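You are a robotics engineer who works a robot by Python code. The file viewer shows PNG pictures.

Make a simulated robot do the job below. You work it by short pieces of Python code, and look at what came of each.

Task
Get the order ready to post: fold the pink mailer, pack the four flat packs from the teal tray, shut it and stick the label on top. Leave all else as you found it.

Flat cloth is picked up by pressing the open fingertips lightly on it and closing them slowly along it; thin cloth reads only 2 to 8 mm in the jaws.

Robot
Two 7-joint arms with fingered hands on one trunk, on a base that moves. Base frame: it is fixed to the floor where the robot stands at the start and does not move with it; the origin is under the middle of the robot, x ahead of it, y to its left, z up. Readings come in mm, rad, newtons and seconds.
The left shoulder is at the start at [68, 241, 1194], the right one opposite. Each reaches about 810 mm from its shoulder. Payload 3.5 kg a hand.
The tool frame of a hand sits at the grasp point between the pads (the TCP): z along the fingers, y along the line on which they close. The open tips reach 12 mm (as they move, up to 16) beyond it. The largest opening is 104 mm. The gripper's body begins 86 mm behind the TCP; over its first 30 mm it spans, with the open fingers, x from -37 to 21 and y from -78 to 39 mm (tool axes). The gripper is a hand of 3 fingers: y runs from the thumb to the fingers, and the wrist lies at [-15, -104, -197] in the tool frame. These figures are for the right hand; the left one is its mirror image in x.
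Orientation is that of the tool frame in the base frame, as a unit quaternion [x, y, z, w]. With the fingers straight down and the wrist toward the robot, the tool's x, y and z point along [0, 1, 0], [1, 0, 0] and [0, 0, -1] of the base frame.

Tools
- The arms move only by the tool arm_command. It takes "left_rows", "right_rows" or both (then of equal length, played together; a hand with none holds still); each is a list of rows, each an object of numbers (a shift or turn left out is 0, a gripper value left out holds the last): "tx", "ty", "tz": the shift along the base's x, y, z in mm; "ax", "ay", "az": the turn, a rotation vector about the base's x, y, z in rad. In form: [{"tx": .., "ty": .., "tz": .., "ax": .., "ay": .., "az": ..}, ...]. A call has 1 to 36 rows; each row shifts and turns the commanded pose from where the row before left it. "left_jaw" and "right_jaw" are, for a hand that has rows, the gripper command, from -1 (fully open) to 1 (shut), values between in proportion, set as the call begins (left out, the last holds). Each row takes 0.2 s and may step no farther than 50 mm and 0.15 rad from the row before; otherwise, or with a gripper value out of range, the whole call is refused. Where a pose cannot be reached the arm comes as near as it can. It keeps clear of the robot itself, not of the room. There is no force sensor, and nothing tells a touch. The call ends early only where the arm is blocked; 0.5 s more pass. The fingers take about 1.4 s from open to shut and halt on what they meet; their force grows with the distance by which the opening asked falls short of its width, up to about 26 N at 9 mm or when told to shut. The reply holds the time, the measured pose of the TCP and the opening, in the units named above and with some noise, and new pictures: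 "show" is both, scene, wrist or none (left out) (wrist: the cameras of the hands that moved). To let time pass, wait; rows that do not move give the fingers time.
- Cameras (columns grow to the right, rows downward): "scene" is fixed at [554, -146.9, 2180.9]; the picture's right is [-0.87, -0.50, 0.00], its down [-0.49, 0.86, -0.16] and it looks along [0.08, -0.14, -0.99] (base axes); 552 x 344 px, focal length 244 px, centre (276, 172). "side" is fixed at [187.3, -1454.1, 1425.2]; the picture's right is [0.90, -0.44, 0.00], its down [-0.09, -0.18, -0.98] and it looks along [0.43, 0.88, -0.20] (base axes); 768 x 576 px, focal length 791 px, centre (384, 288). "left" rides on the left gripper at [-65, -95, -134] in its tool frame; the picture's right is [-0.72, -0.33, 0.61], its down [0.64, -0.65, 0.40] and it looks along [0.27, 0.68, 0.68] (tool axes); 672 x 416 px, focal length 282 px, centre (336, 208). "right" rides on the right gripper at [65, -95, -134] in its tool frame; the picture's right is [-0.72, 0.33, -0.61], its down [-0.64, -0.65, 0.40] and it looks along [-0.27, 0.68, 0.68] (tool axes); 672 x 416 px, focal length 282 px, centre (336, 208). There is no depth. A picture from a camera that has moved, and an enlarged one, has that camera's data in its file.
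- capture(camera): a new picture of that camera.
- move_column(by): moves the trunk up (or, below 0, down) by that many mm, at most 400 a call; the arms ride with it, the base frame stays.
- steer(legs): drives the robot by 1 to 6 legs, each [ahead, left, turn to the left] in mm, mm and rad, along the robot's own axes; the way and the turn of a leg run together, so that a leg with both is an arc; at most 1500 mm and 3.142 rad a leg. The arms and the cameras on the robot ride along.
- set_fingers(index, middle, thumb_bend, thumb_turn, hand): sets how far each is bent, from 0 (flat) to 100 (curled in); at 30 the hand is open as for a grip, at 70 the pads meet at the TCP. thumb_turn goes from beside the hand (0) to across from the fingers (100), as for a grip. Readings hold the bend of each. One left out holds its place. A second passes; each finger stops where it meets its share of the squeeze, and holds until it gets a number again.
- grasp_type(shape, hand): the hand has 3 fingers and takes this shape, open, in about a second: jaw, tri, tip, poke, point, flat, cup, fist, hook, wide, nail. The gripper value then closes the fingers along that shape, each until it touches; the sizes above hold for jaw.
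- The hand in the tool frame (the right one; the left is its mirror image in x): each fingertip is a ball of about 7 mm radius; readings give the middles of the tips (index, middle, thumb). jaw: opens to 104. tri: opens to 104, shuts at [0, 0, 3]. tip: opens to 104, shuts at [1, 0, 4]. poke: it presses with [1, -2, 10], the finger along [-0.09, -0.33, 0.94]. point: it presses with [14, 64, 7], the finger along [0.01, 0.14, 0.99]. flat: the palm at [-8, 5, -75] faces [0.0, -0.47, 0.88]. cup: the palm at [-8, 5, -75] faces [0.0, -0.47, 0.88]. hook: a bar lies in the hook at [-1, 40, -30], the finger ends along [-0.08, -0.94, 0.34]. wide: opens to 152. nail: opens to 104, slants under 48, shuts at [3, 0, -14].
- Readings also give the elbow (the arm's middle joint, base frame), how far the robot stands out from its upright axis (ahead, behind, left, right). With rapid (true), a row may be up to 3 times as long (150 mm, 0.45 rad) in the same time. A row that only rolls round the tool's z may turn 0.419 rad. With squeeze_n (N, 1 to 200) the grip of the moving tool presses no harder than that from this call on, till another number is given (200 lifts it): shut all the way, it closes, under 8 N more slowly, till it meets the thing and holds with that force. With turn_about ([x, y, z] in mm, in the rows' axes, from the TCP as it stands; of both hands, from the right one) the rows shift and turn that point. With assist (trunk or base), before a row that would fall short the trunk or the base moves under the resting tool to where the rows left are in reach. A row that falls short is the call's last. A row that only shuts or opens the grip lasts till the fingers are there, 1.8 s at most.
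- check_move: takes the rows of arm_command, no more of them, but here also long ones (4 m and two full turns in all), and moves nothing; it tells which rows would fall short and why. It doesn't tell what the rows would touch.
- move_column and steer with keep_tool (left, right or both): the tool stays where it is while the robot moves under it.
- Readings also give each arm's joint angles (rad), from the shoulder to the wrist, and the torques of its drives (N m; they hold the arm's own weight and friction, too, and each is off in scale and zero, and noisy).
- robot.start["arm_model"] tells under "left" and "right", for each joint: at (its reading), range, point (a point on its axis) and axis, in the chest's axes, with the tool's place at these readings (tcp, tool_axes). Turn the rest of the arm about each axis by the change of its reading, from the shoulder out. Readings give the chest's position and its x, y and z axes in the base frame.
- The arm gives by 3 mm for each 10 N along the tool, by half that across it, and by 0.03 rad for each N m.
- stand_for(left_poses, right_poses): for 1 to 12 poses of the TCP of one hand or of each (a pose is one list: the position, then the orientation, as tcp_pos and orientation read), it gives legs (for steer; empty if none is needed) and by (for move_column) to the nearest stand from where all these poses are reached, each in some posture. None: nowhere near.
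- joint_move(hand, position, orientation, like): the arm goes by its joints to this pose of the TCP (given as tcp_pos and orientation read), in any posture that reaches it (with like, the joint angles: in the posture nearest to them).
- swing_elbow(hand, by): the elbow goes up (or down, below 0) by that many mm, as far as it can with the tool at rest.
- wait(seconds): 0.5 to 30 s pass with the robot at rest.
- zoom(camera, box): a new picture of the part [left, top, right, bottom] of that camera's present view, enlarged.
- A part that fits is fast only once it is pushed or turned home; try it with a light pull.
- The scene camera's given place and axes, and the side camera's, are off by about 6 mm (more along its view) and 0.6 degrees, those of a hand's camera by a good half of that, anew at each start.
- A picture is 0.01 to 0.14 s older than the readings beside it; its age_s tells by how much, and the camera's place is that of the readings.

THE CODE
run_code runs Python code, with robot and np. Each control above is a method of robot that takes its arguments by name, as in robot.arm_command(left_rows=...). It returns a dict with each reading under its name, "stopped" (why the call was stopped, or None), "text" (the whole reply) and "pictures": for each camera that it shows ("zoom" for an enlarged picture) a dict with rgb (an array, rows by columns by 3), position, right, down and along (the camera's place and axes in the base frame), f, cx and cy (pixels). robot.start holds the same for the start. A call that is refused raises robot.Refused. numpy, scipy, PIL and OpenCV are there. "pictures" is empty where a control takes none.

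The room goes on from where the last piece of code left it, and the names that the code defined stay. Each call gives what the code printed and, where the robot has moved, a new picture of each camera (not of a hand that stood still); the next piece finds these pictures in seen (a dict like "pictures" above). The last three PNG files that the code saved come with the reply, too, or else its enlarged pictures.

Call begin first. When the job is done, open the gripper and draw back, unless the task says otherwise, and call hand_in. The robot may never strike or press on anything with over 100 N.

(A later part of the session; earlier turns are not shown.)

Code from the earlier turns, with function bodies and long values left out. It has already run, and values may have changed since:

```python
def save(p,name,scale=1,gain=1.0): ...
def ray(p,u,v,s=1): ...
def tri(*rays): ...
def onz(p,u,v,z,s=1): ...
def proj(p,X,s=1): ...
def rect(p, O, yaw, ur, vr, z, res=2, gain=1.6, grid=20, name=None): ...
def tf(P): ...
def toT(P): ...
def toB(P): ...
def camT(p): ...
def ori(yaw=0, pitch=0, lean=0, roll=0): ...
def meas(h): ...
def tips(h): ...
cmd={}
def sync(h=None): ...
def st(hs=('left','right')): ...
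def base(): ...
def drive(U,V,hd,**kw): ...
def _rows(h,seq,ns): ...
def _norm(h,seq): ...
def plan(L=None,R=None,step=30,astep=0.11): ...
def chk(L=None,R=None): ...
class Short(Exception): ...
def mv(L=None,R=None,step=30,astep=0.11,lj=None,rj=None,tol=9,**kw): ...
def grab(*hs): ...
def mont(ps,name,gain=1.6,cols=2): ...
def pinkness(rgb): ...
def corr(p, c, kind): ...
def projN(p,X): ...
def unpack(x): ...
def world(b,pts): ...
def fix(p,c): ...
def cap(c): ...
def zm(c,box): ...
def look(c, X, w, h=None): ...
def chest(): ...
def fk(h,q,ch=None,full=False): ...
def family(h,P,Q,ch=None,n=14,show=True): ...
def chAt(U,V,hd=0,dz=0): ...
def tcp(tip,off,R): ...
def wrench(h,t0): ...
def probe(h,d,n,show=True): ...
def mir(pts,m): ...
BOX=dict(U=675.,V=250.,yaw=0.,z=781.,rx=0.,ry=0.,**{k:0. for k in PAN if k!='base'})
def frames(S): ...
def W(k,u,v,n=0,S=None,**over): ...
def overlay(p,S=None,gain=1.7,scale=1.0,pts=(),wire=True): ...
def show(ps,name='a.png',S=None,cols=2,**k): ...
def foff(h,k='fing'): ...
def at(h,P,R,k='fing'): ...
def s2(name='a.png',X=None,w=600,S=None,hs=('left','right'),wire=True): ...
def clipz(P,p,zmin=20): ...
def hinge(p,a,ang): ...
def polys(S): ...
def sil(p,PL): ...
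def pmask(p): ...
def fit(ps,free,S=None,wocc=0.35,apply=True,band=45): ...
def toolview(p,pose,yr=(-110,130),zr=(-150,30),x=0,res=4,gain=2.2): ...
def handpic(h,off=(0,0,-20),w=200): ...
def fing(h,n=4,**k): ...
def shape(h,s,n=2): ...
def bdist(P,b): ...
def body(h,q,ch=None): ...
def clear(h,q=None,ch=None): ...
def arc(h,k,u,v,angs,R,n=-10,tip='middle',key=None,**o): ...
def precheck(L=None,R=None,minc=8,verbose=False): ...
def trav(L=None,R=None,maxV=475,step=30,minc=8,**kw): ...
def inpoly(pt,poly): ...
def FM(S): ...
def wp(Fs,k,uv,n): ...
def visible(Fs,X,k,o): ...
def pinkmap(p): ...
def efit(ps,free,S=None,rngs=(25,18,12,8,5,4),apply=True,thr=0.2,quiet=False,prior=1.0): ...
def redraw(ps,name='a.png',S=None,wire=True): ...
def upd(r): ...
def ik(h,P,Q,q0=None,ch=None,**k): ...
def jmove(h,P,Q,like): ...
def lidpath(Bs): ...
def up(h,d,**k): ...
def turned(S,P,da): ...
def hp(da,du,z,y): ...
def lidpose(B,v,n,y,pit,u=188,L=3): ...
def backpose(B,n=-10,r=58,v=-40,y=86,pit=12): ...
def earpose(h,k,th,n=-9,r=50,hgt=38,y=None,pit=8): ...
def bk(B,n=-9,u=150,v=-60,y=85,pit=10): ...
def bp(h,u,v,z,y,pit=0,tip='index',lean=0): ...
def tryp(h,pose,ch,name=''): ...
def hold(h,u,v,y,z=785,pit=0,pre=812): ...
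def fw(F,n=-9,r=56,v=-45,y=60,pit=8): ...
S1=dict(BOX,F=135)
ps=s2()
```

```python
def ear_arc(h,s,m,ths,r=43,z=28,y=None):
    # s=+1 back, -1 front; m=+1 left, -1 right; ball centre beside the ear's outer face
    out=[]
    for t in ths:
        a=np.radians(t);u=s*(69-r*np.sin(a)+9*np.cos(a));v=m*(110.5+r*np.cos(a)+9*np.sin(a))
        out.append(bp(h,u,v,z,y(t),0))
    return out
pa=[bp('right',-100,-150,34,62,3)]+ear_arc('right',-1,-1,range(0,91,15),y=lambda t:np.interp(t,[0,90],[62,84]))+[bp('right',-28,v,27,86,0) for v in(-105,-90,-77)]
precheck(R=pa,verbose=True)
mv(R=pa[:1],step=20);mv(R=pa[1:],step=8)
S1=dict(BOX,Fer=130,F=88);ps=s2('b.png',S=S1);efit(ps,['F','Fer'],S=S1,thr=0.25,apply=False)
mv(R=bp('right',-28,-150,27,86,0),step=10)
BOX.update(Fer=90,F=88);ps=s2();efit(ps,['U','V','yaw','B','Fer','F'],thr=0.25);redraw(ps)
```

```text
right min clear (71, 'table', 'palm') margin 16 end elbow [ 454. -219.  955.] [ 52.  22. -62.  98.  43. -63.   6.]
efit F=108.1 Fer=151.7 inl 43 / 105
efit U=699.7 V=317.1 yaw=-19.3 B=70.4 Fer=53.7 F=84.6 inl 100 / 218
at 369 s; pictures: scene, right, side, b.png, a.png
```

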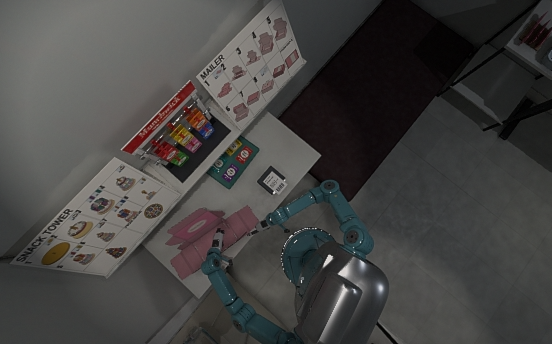

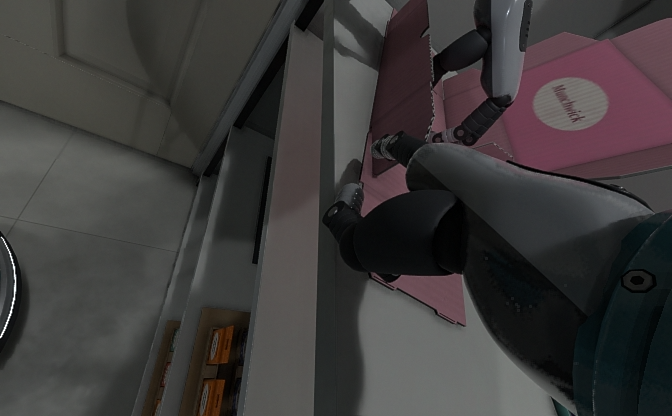

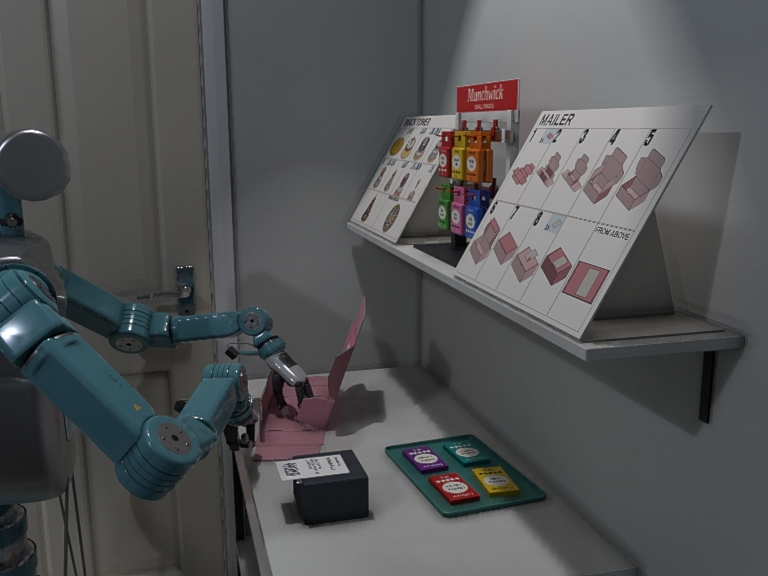

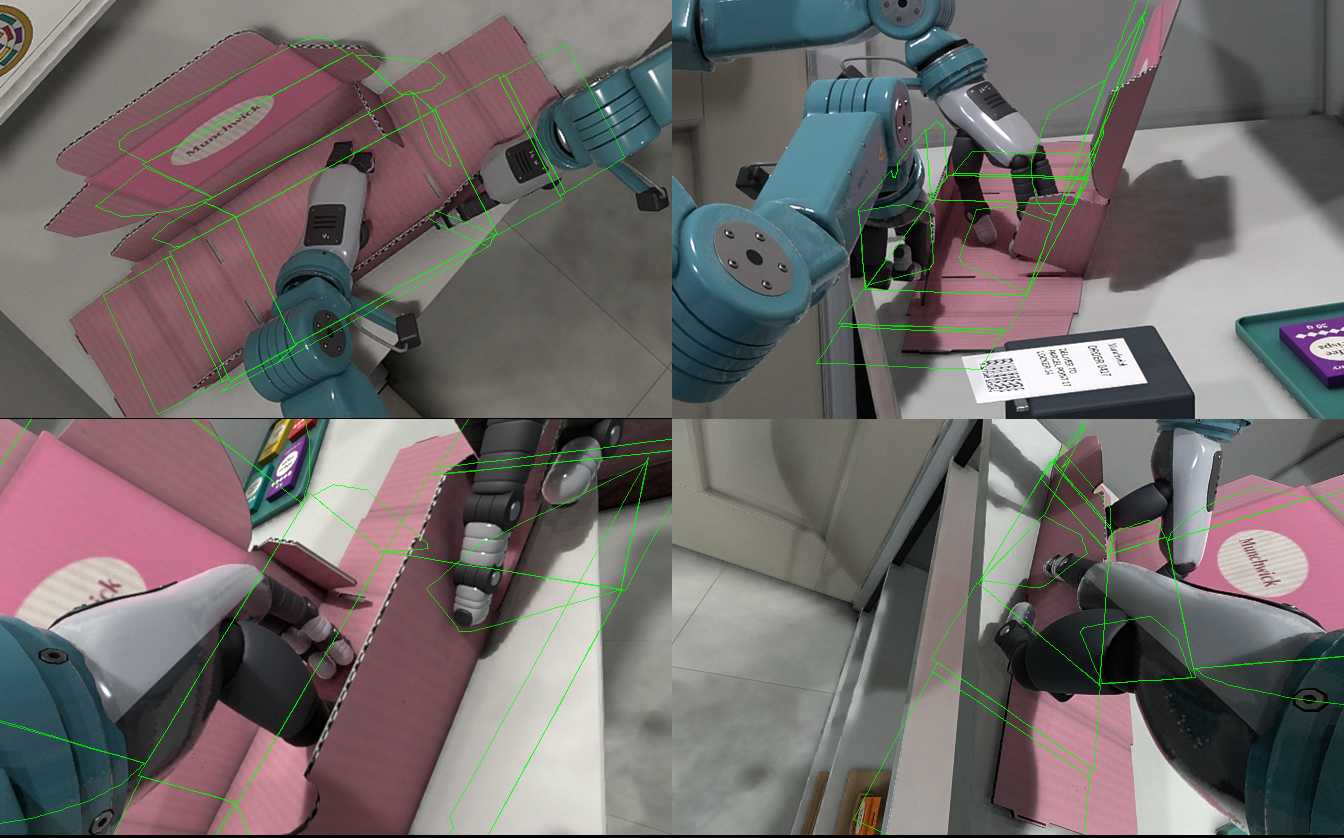

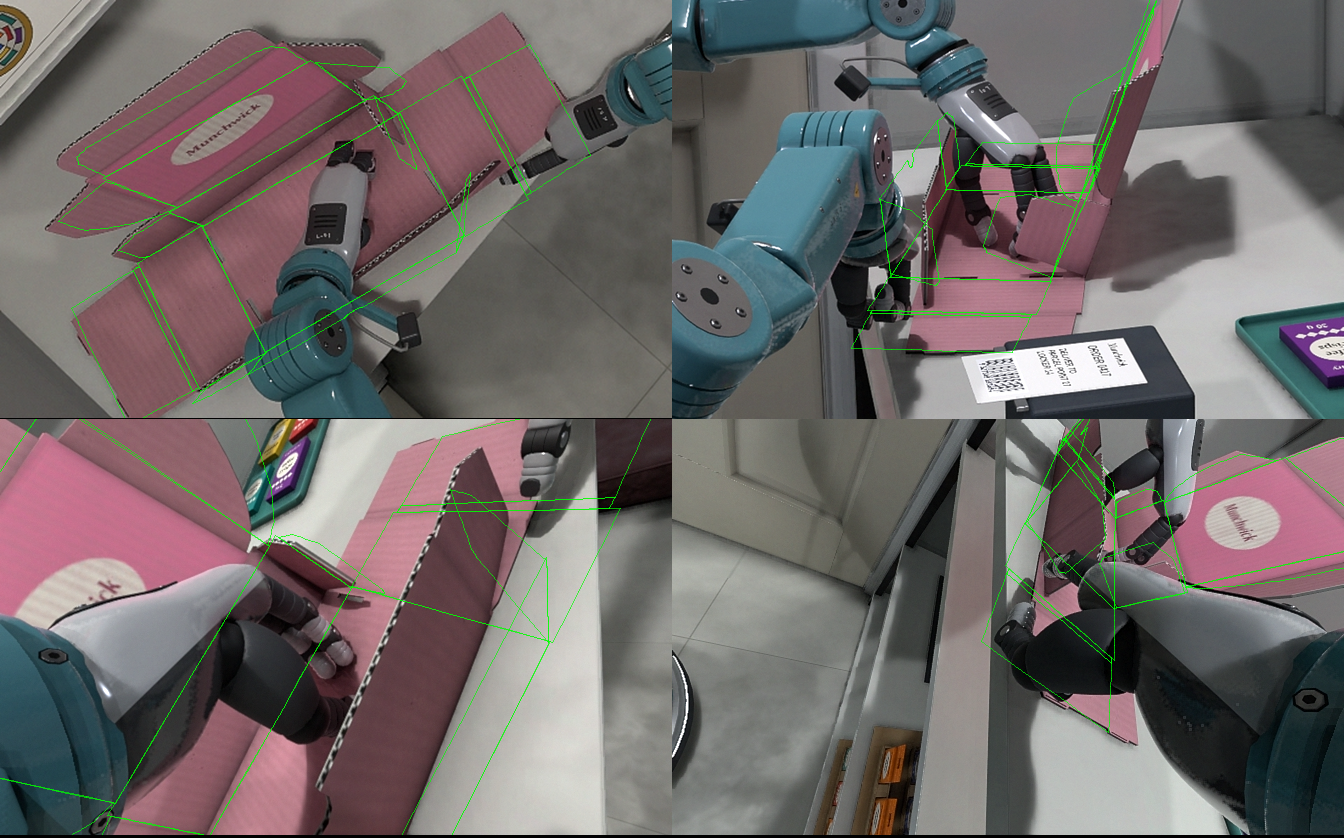

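```python
BOX.update(U=728,V=315,yaw=-15,Fer=3,F=92,B=70)
fit(ps,['U','V','yaw']);efit(ps,['U','V','yaw','B','L','Fer','F','Sr','Ber'],thr=0.25);redraw(ps)
E=W('Fer',-72,-150)
mont([overlay(look('side',E,160),wire=False,gain=2.2),overlay(look('right',E,160),wire=False,gain=2.5)],'b.png');st()
```

```text
fit {'U': 714.5, 'V': 311.0, 'yaw': -12.9}
efit U=714.8 V=312.0 yaw=-13.3 B=69.1 L=2.3 Fer=2.3 F=95.3 Sr=0.3 Ber=93.6 inl 559 / 822
left tcp [701.1 268.2 794.1] err [ 2.5 -0.2  9.1] rot err 0.6 open 28.4 elbow [366.6 424.2 978.3] q [ 57.  18. -43.  67.  59. -64. -31.]
   tips [[709.4, 250.3, 790.5], [723.6, 260.9, 791.0], [690.3, 282.9, 791.3]] bend [61.0, 60.0, 59.0, 100.0]
right tcp [572.2  67.8 783.5] err [0.1 0.2 1.3] rot err 0.1 open 50.6 elbow [ 429.6 -287.9  959.2] q [ 46.  35. -59. 111.  45. -61.   6.]
   tips [[601.5, 159.8, 808.0], [578.1, 56.9, 840.6], [568.2, 103.5, 810.5]] bend [0.0, 100.0, 99.0, 87.0]
at 369 s; pictures: a.png, b.png
```

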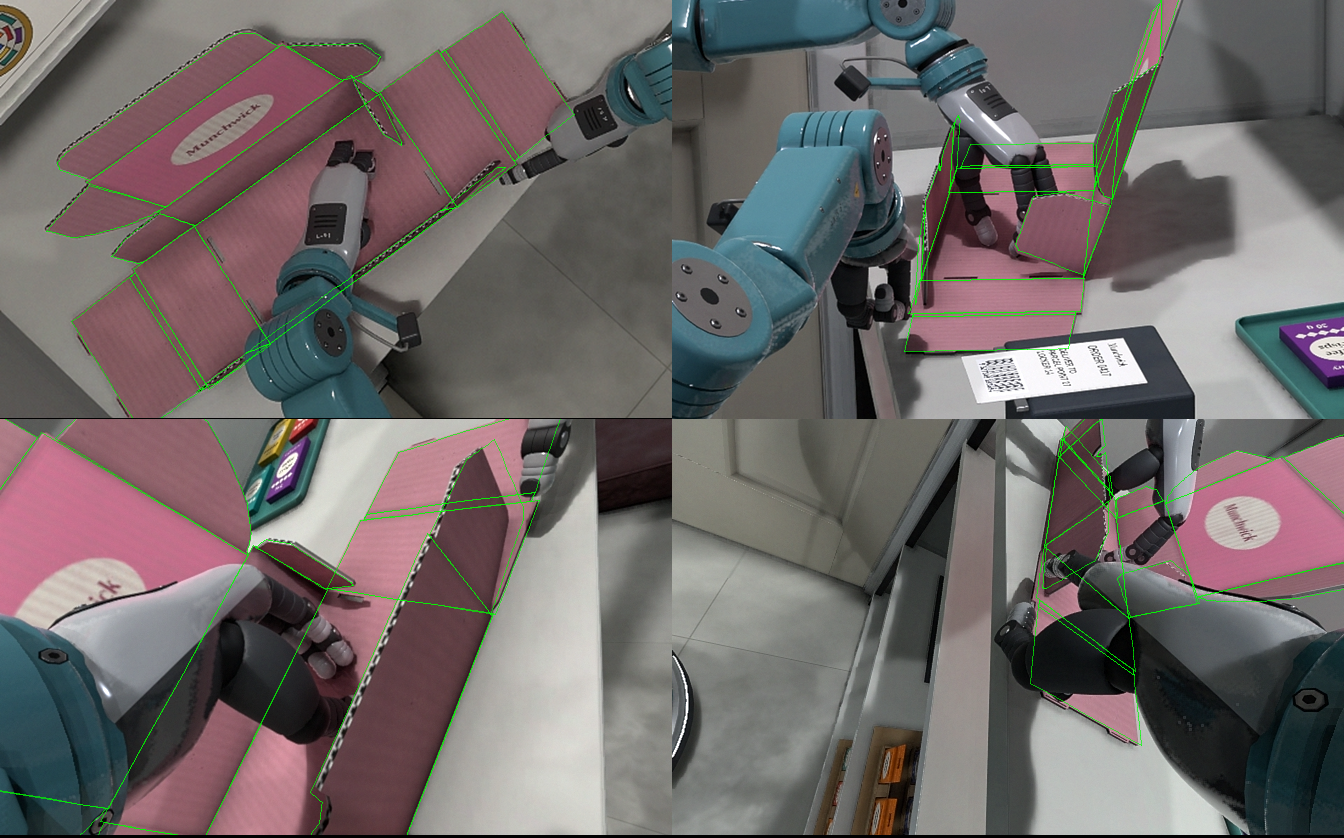

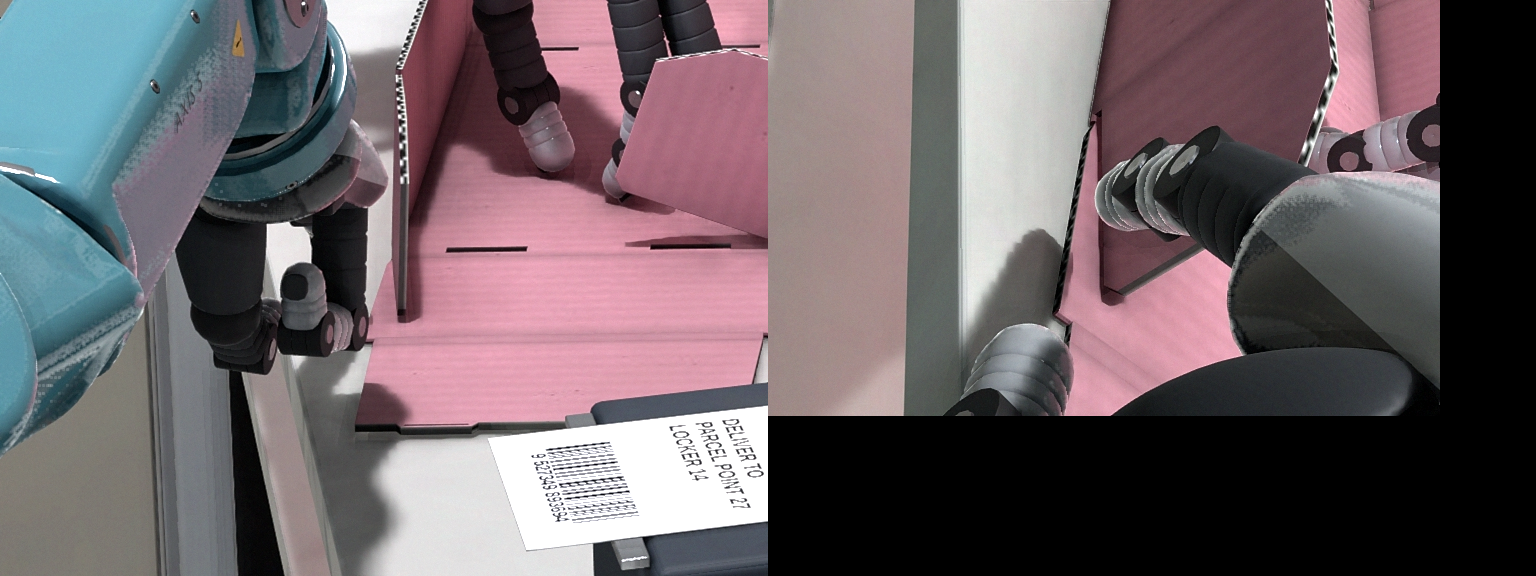

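```python
mv(R=bp('right',-105,-170,45,66,0),step=20)
up('left',22);sync('left');mv(L=(None,),lj=0.2)
hold('left',-20,-45,-8);
BOX.update(Fer=10,F=86);ps=s2();efit(ps,['U','V','yaw','B','Fer','F'],thr=0.25);redraw(ps,'b.png');st(['left'])
def ear_arc(h,s,m,ths,r=45,zf=lambda t:28,y=None,pit=0):
    out=[]
    for t in ths:
        a=np.radians(t);u=s*(69-r*np.sin(a)+9*np.cos(a));v=m*(110.5+r*np.cos(a)+9*np.sin(a))
        out.append(bp(h,u,v,zf(t),y(t),pit))
    return out
yf=lambda t:np.interp(t,[0,90],[64,84]);zf=lambda t:np.interp(t,[0,60],[15,30])
pa=[bp('right',-92,-156,18,64,-4)]+ear_arc('right',-1,-1,range(0,46,15),y=yf,zf=zf,pit=-4)
precheck(R=pa,verbose=True)
mv(R=pa[:1],step=20);mv(R=pa[1:],step=6);st(['right'])
BOX.update(Fer=45);ps=s2();efit(ps,['U','V','yaw','B','Fer','F'],thr=0.25);redraw(ps)
```

```text
efit U=713.9 V=312.0 yaw=-13.4 B=69.0 Fer=4.2 F=87.1 inl 536 / 825
left tcp [687.  272.7 794.9] err [ 2.  -0.1  9.9] rot err 0.4 open 42.0 elbow [337.4 430.3 953.6] q [ 49.  21. -42.  83.  37. -65.   5.]
   tips [[709.3, 257.1, 790.4], [716.7, 273.1, 792.0], [658.8, 283.3, 791.5]] bend [55.0, 55.0, 54.0, 100.0]
right min clear (68, 'table', 'palm') margin 29 end elbow [ 449. -250.  960.] [ 50.  28. -59. 103.  44. -68.   9.]
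right tcp [601.2  86.2 789.4] err [ 1.1 -0.5 -0.1] rot err 0.1 open 49.0 elbow [ 446.7 -247.3  960.8] q [ 50.  28. -58. 103.  45. -68.   8.]
   tips [[633.2, 178.1, 806.1], [608.2, 78.3, 846.9], [600.7, 123.6, 814.3]] bend [0.0, 100.0, 99.0, 87.0]
efit U=714.4 V=312.1 yaw=-13.4 B=69.1 Fer=41.0 F=86.5 inl 572 / 818
at 379 s; pictures: scene, right, left, side, b.png, a.png
```

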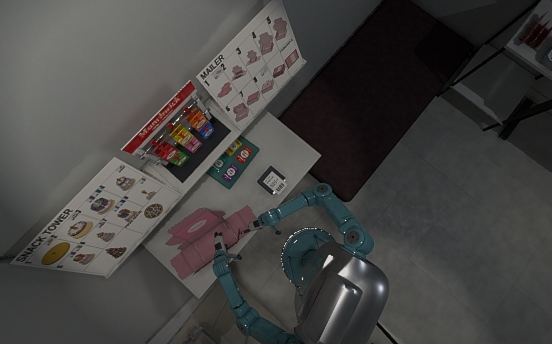

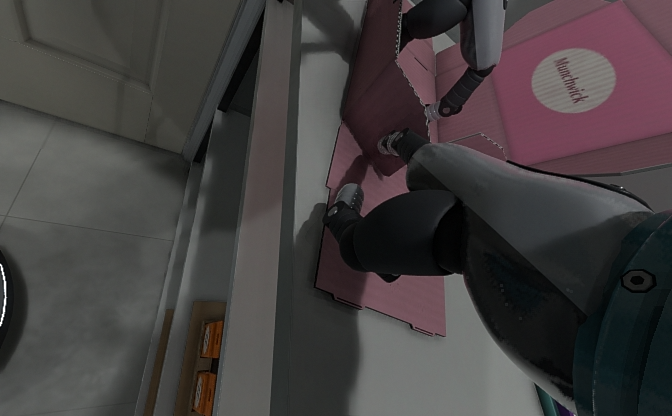

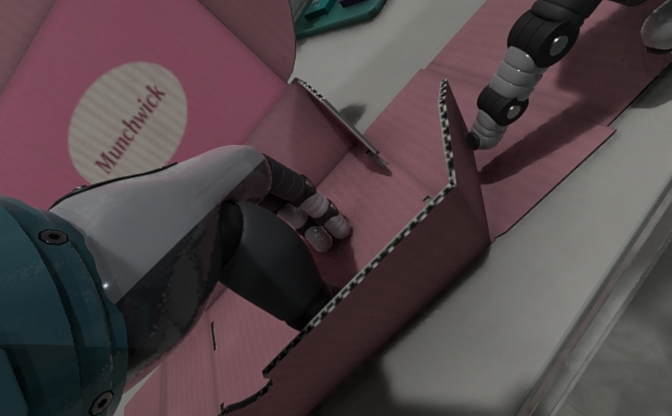

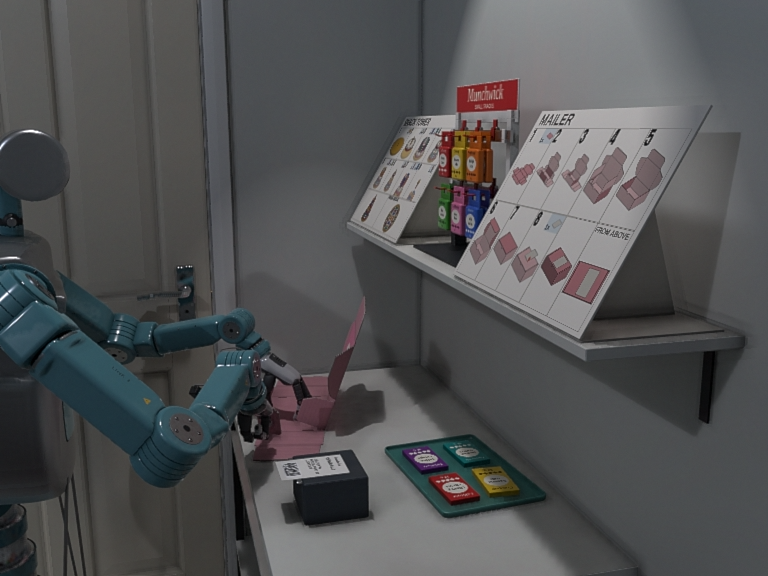

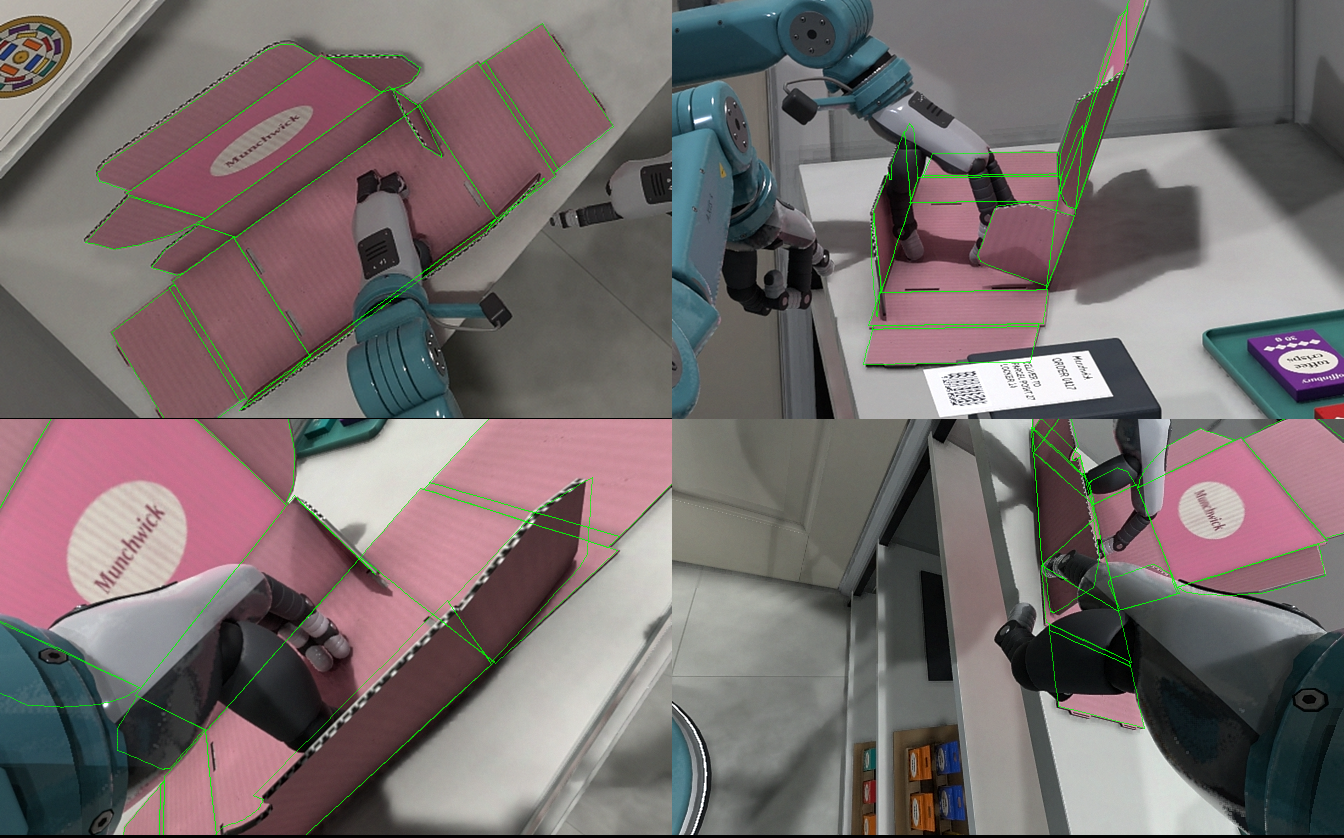

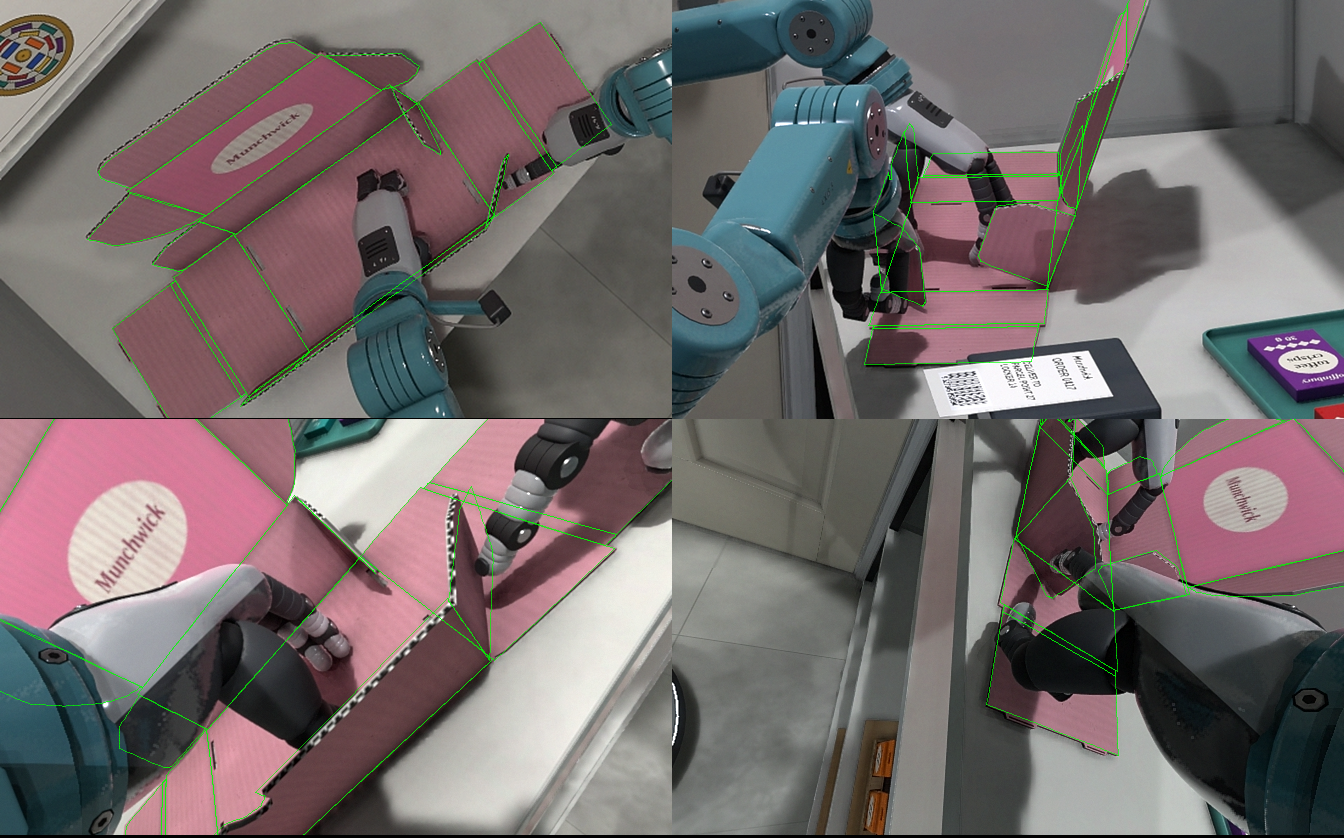

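```python
mv(R=ear_arc('right',-1,-1,range(60,106,15),y=yf,zf=zf,pit=-2),step=7)
mv(R=bp('right',-33,-165,28,84,0),step=12)
up('left',20);sync('left');hold('left',-20,0,-8)
mv(R=[bp('right',-32,v,26,86,0) for v in(-135,-105,-90,-77)],step=8)
S1=dict(BOX,Fer=132);ps=s2('b.png',S=S1);efit(ps,['F','Fer'],S=S1,thr=0.25,apply=False)
mv(R=bp('right',-30,-150,27,86,0),step=10)
BOX.update(Fer=90);ps=s2();efit(ps,['U','V','yaw','B','Fer','F','Ber'],thr=0.25);redraw(ps)
```

```text
efit F=82.5 Fer=143.7 inl 501 / 700
efit U=714.3 V=311.8 yaw=-13.4 B=69.1 Fer=99.1 F=84.5 Ber=93.3 inl 519 / 760
at 393 s; pictures: scene, right, left, side, b.png, a.png
```

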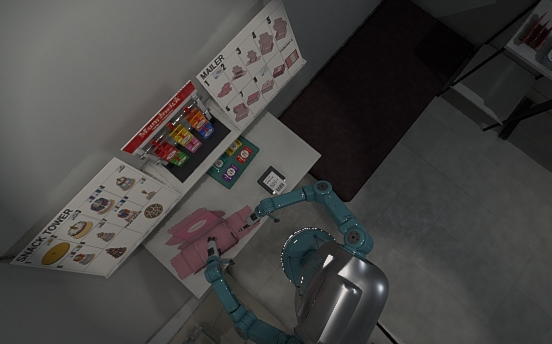

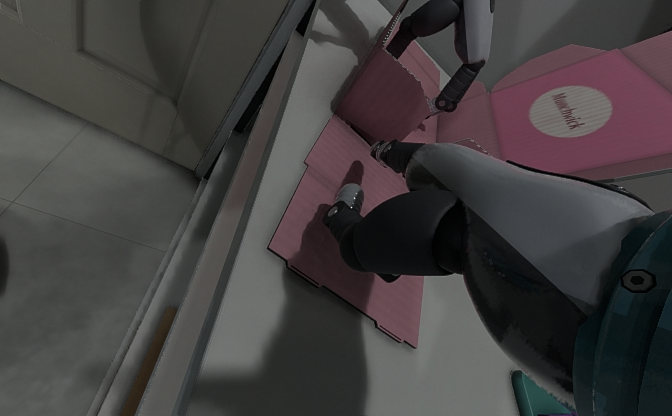

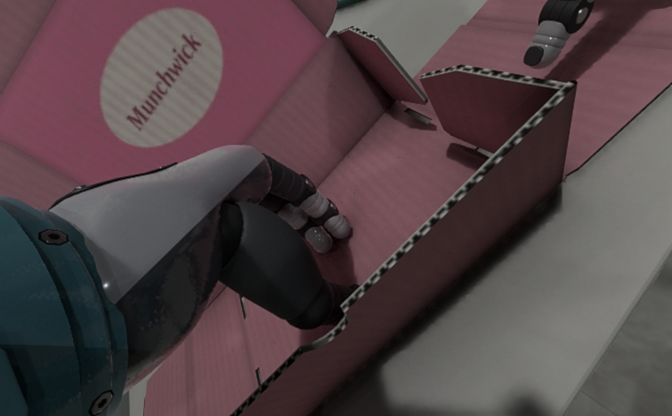

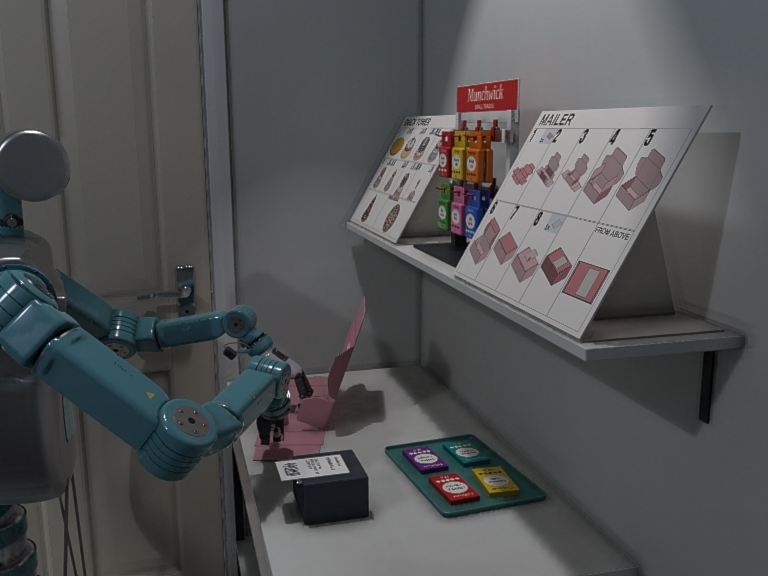

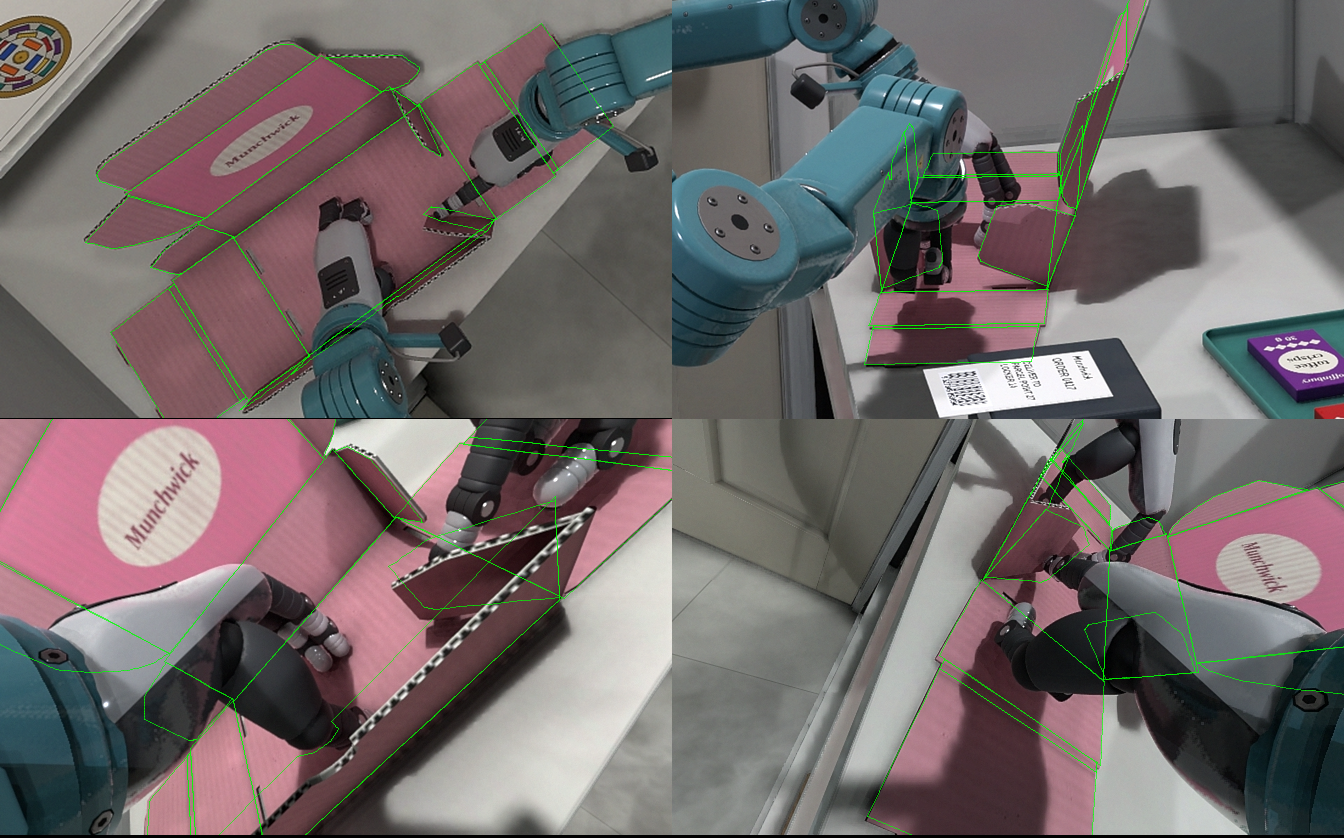

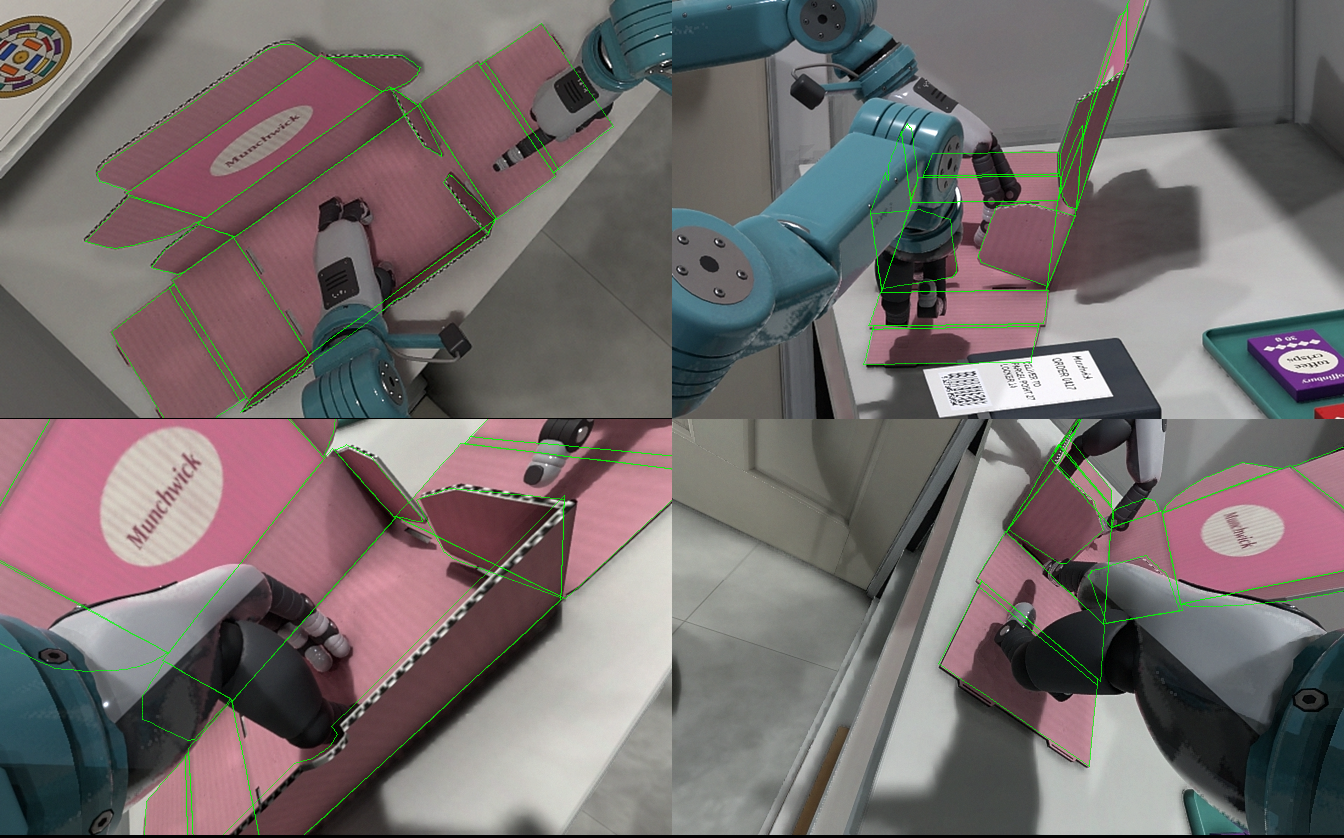

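```python
mv(R=bp('right',0,-215,70,70,0),step=25)
up('left',22);sync('left');mv(L=(None,),lj=0.8);hold('left',5,45,-5,z=787)
PV=W('base',12,45)
shape('right','hook')
def hp(da,du,z,y): 
    E=W('Ir',64.3+du,-235,S=turned(BOX,PV,da));return at('right',(E[0],E[1],z),ori(y,0),'middle')
trav(R=[hp(0,18,860,25),hp(0,18,805,25)]);mv(R=hp(0,18,785.5,25),step=6)
pa=[hp(da,5.5,785.5,25+da*0.45) for da in range(0,-19,-3)];precheck(R=pa,verbose=True)
mv(R=pa,step=8)
mv(R=[(cmd['right'][0]+[10,-8,4],),(cmd['right'][0]+[10,-20,90],)],tol=14)
BOX.update({k:turned(BOX,PV,-16)[k] for k in('U','V','yaw')})
shape('right','point');fing('right',index=0)
ps=s2();efit(ps,['U','V','yaw','B','L','Fer','Ber','F'],thr=0.25);redraw(ps);print(W('Ir',-64,-260),W('Ir',-40,-260),W('base',-69,-112))
```

```text
{'right': ((82, 'table', 'palm'), [456.0, -228.0, 961.0])}
right min clear (61, 'table', 'palm') margin 31 end elbow [ 411. -219.  918.] [ 40.  21. -58. 109.   8. -84.  54.]
right bend [0.0, 100.0, 99.0, 87.0] [[11.5, 96.0, -25.4], [-9.9, -7.1, -57.0], [18.3, 30.2, -26.2]]
efit U=699.1 V=315.5 yaw=-31.4 B=72.3 L=-1.1 Fer=99.2 Ber=94.2 F=84.6 inl 545 / 725
[509.  126.9 781.8] [529.5 114.4 781.8] [581.9 255.9 781. ]
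at 414 s; pictures: scene, right, left, side, a.png
```

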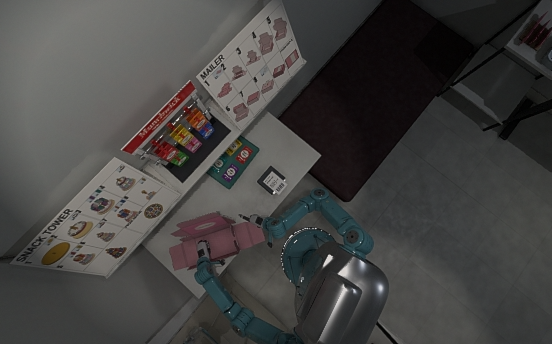

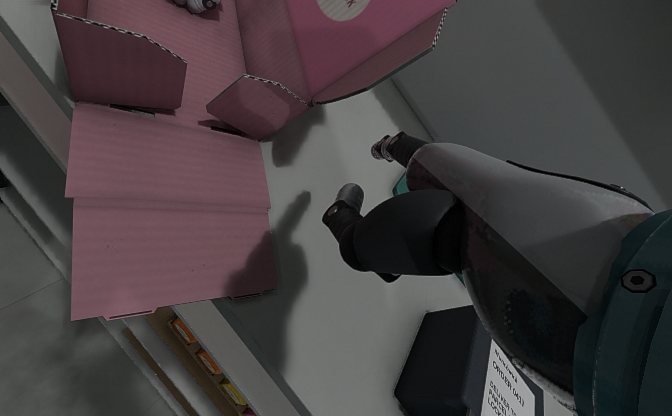

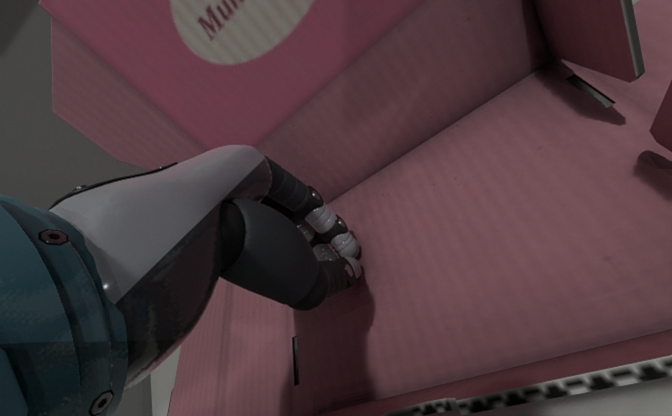

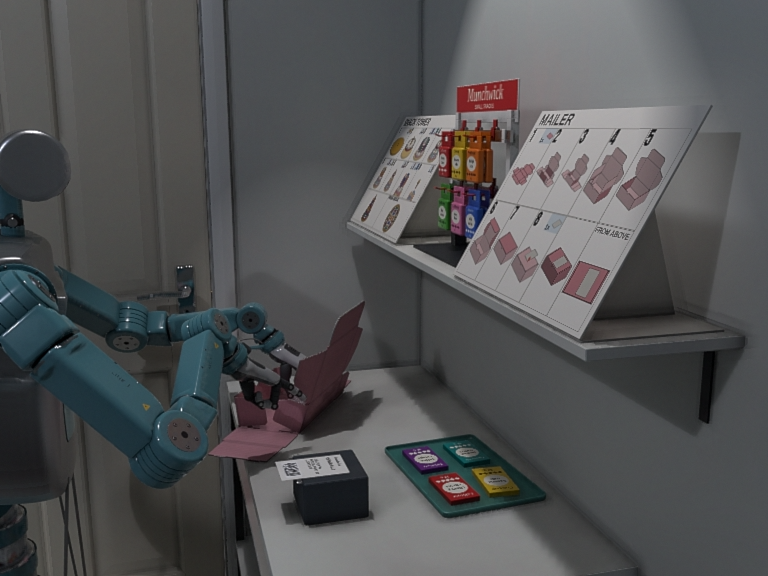

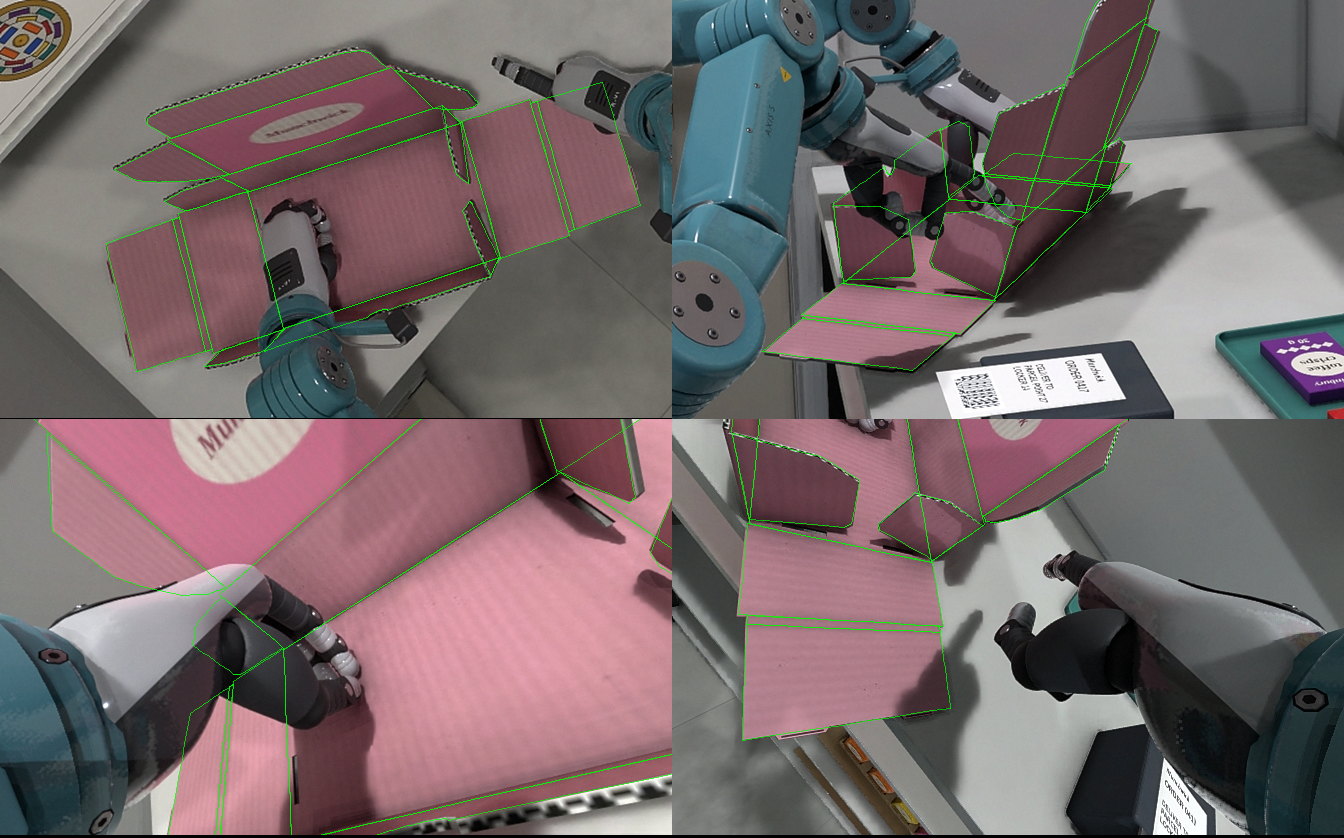

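```python
up('left',22);sync('left');mv(L=(None,),lj=0.1);hold('left',0,25,5)
p0=bp('right',135,-150,75,105,6)
pa=[p0,bk(72,-22,v=-70,y=78)]+[bk(B,v=-70,y=78) for B in(74,82,90,96)]+[bk(B,-14,v=-70,y=78) for B in(88,80,72)]
precheck(R=pa,verbose=True)
mv(R=pa[:2],step=25);mv(R=pa[2:],step=8)
def side(h,m,S_,r,u,n=-9,y=90,pit=12,R_=0,I_=0,tip='index'):
    s='l' if m>0 else 'r';k=('I' if r>79 else 'S')+s
    return at(h,W(k,u,m*(112+r),n,**{'S'+s:S_,'R'+s:R_,'I'+s:I_}),ori(BOX['yaw']-m*y,pit),tip)
trav(R=[p0,bp('right',60,-230,70,95,6),bp('right',-35,-290,40,90,10),bp('right',-35,-290,-20,90,15)])
mv(R=bp('right',-35,-243,-22,90,15),step=12);st()
BOX.update(B=80);ps=s2();efit(ps,['U','V','yaw','B','L','F'],thr=0.25);redraw(ps)
```

```text
right min clear (57, 'printer', 'wrist') margin 27 end elbow [ 498. -179. 1006.] [ 65.  15. -51.  54.  82. -57. -51.]
{'right': ((82, 'table', 'palm'), [286.0, -369.0, 944.0])}
left tcp [717.1 337.6 795.2] err [ 5.   0.8 10.2] rot err 0.3 open 46.9 elbow [351.9 444.2 975. ] q [ 55.  22. -38.  69.  49. -61. -15.]
   tips [[742.6, 318.9, 791.1], [749.4, 334.9, 791.2], [689.1, 351.2, 792.1]] bend [51.0, 52.0, 52.0, 100.0]
right tcp [506.9  45.6 710.9] err [-0.6 -0.7  1.4] rot err 0.1 open 50.9 elbow [ 308.2 -334.5  919.3] q [ 15.  40. -50. 115.  21. -34.  10.]
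   tips [[542.2, 125.6, 760.5], [504.4, 22.3, 764.7], [503.0, 74.3, 744.0]] bend [0.0, 100.0, 99.0, 87.0]
efit U=699.1 V=315.4 yaw=-31.4 B=79.5 L=-0.7 F=84.6 inl 660 / 798
at 433 s; pictures: scene, right, left, side, a.png
```

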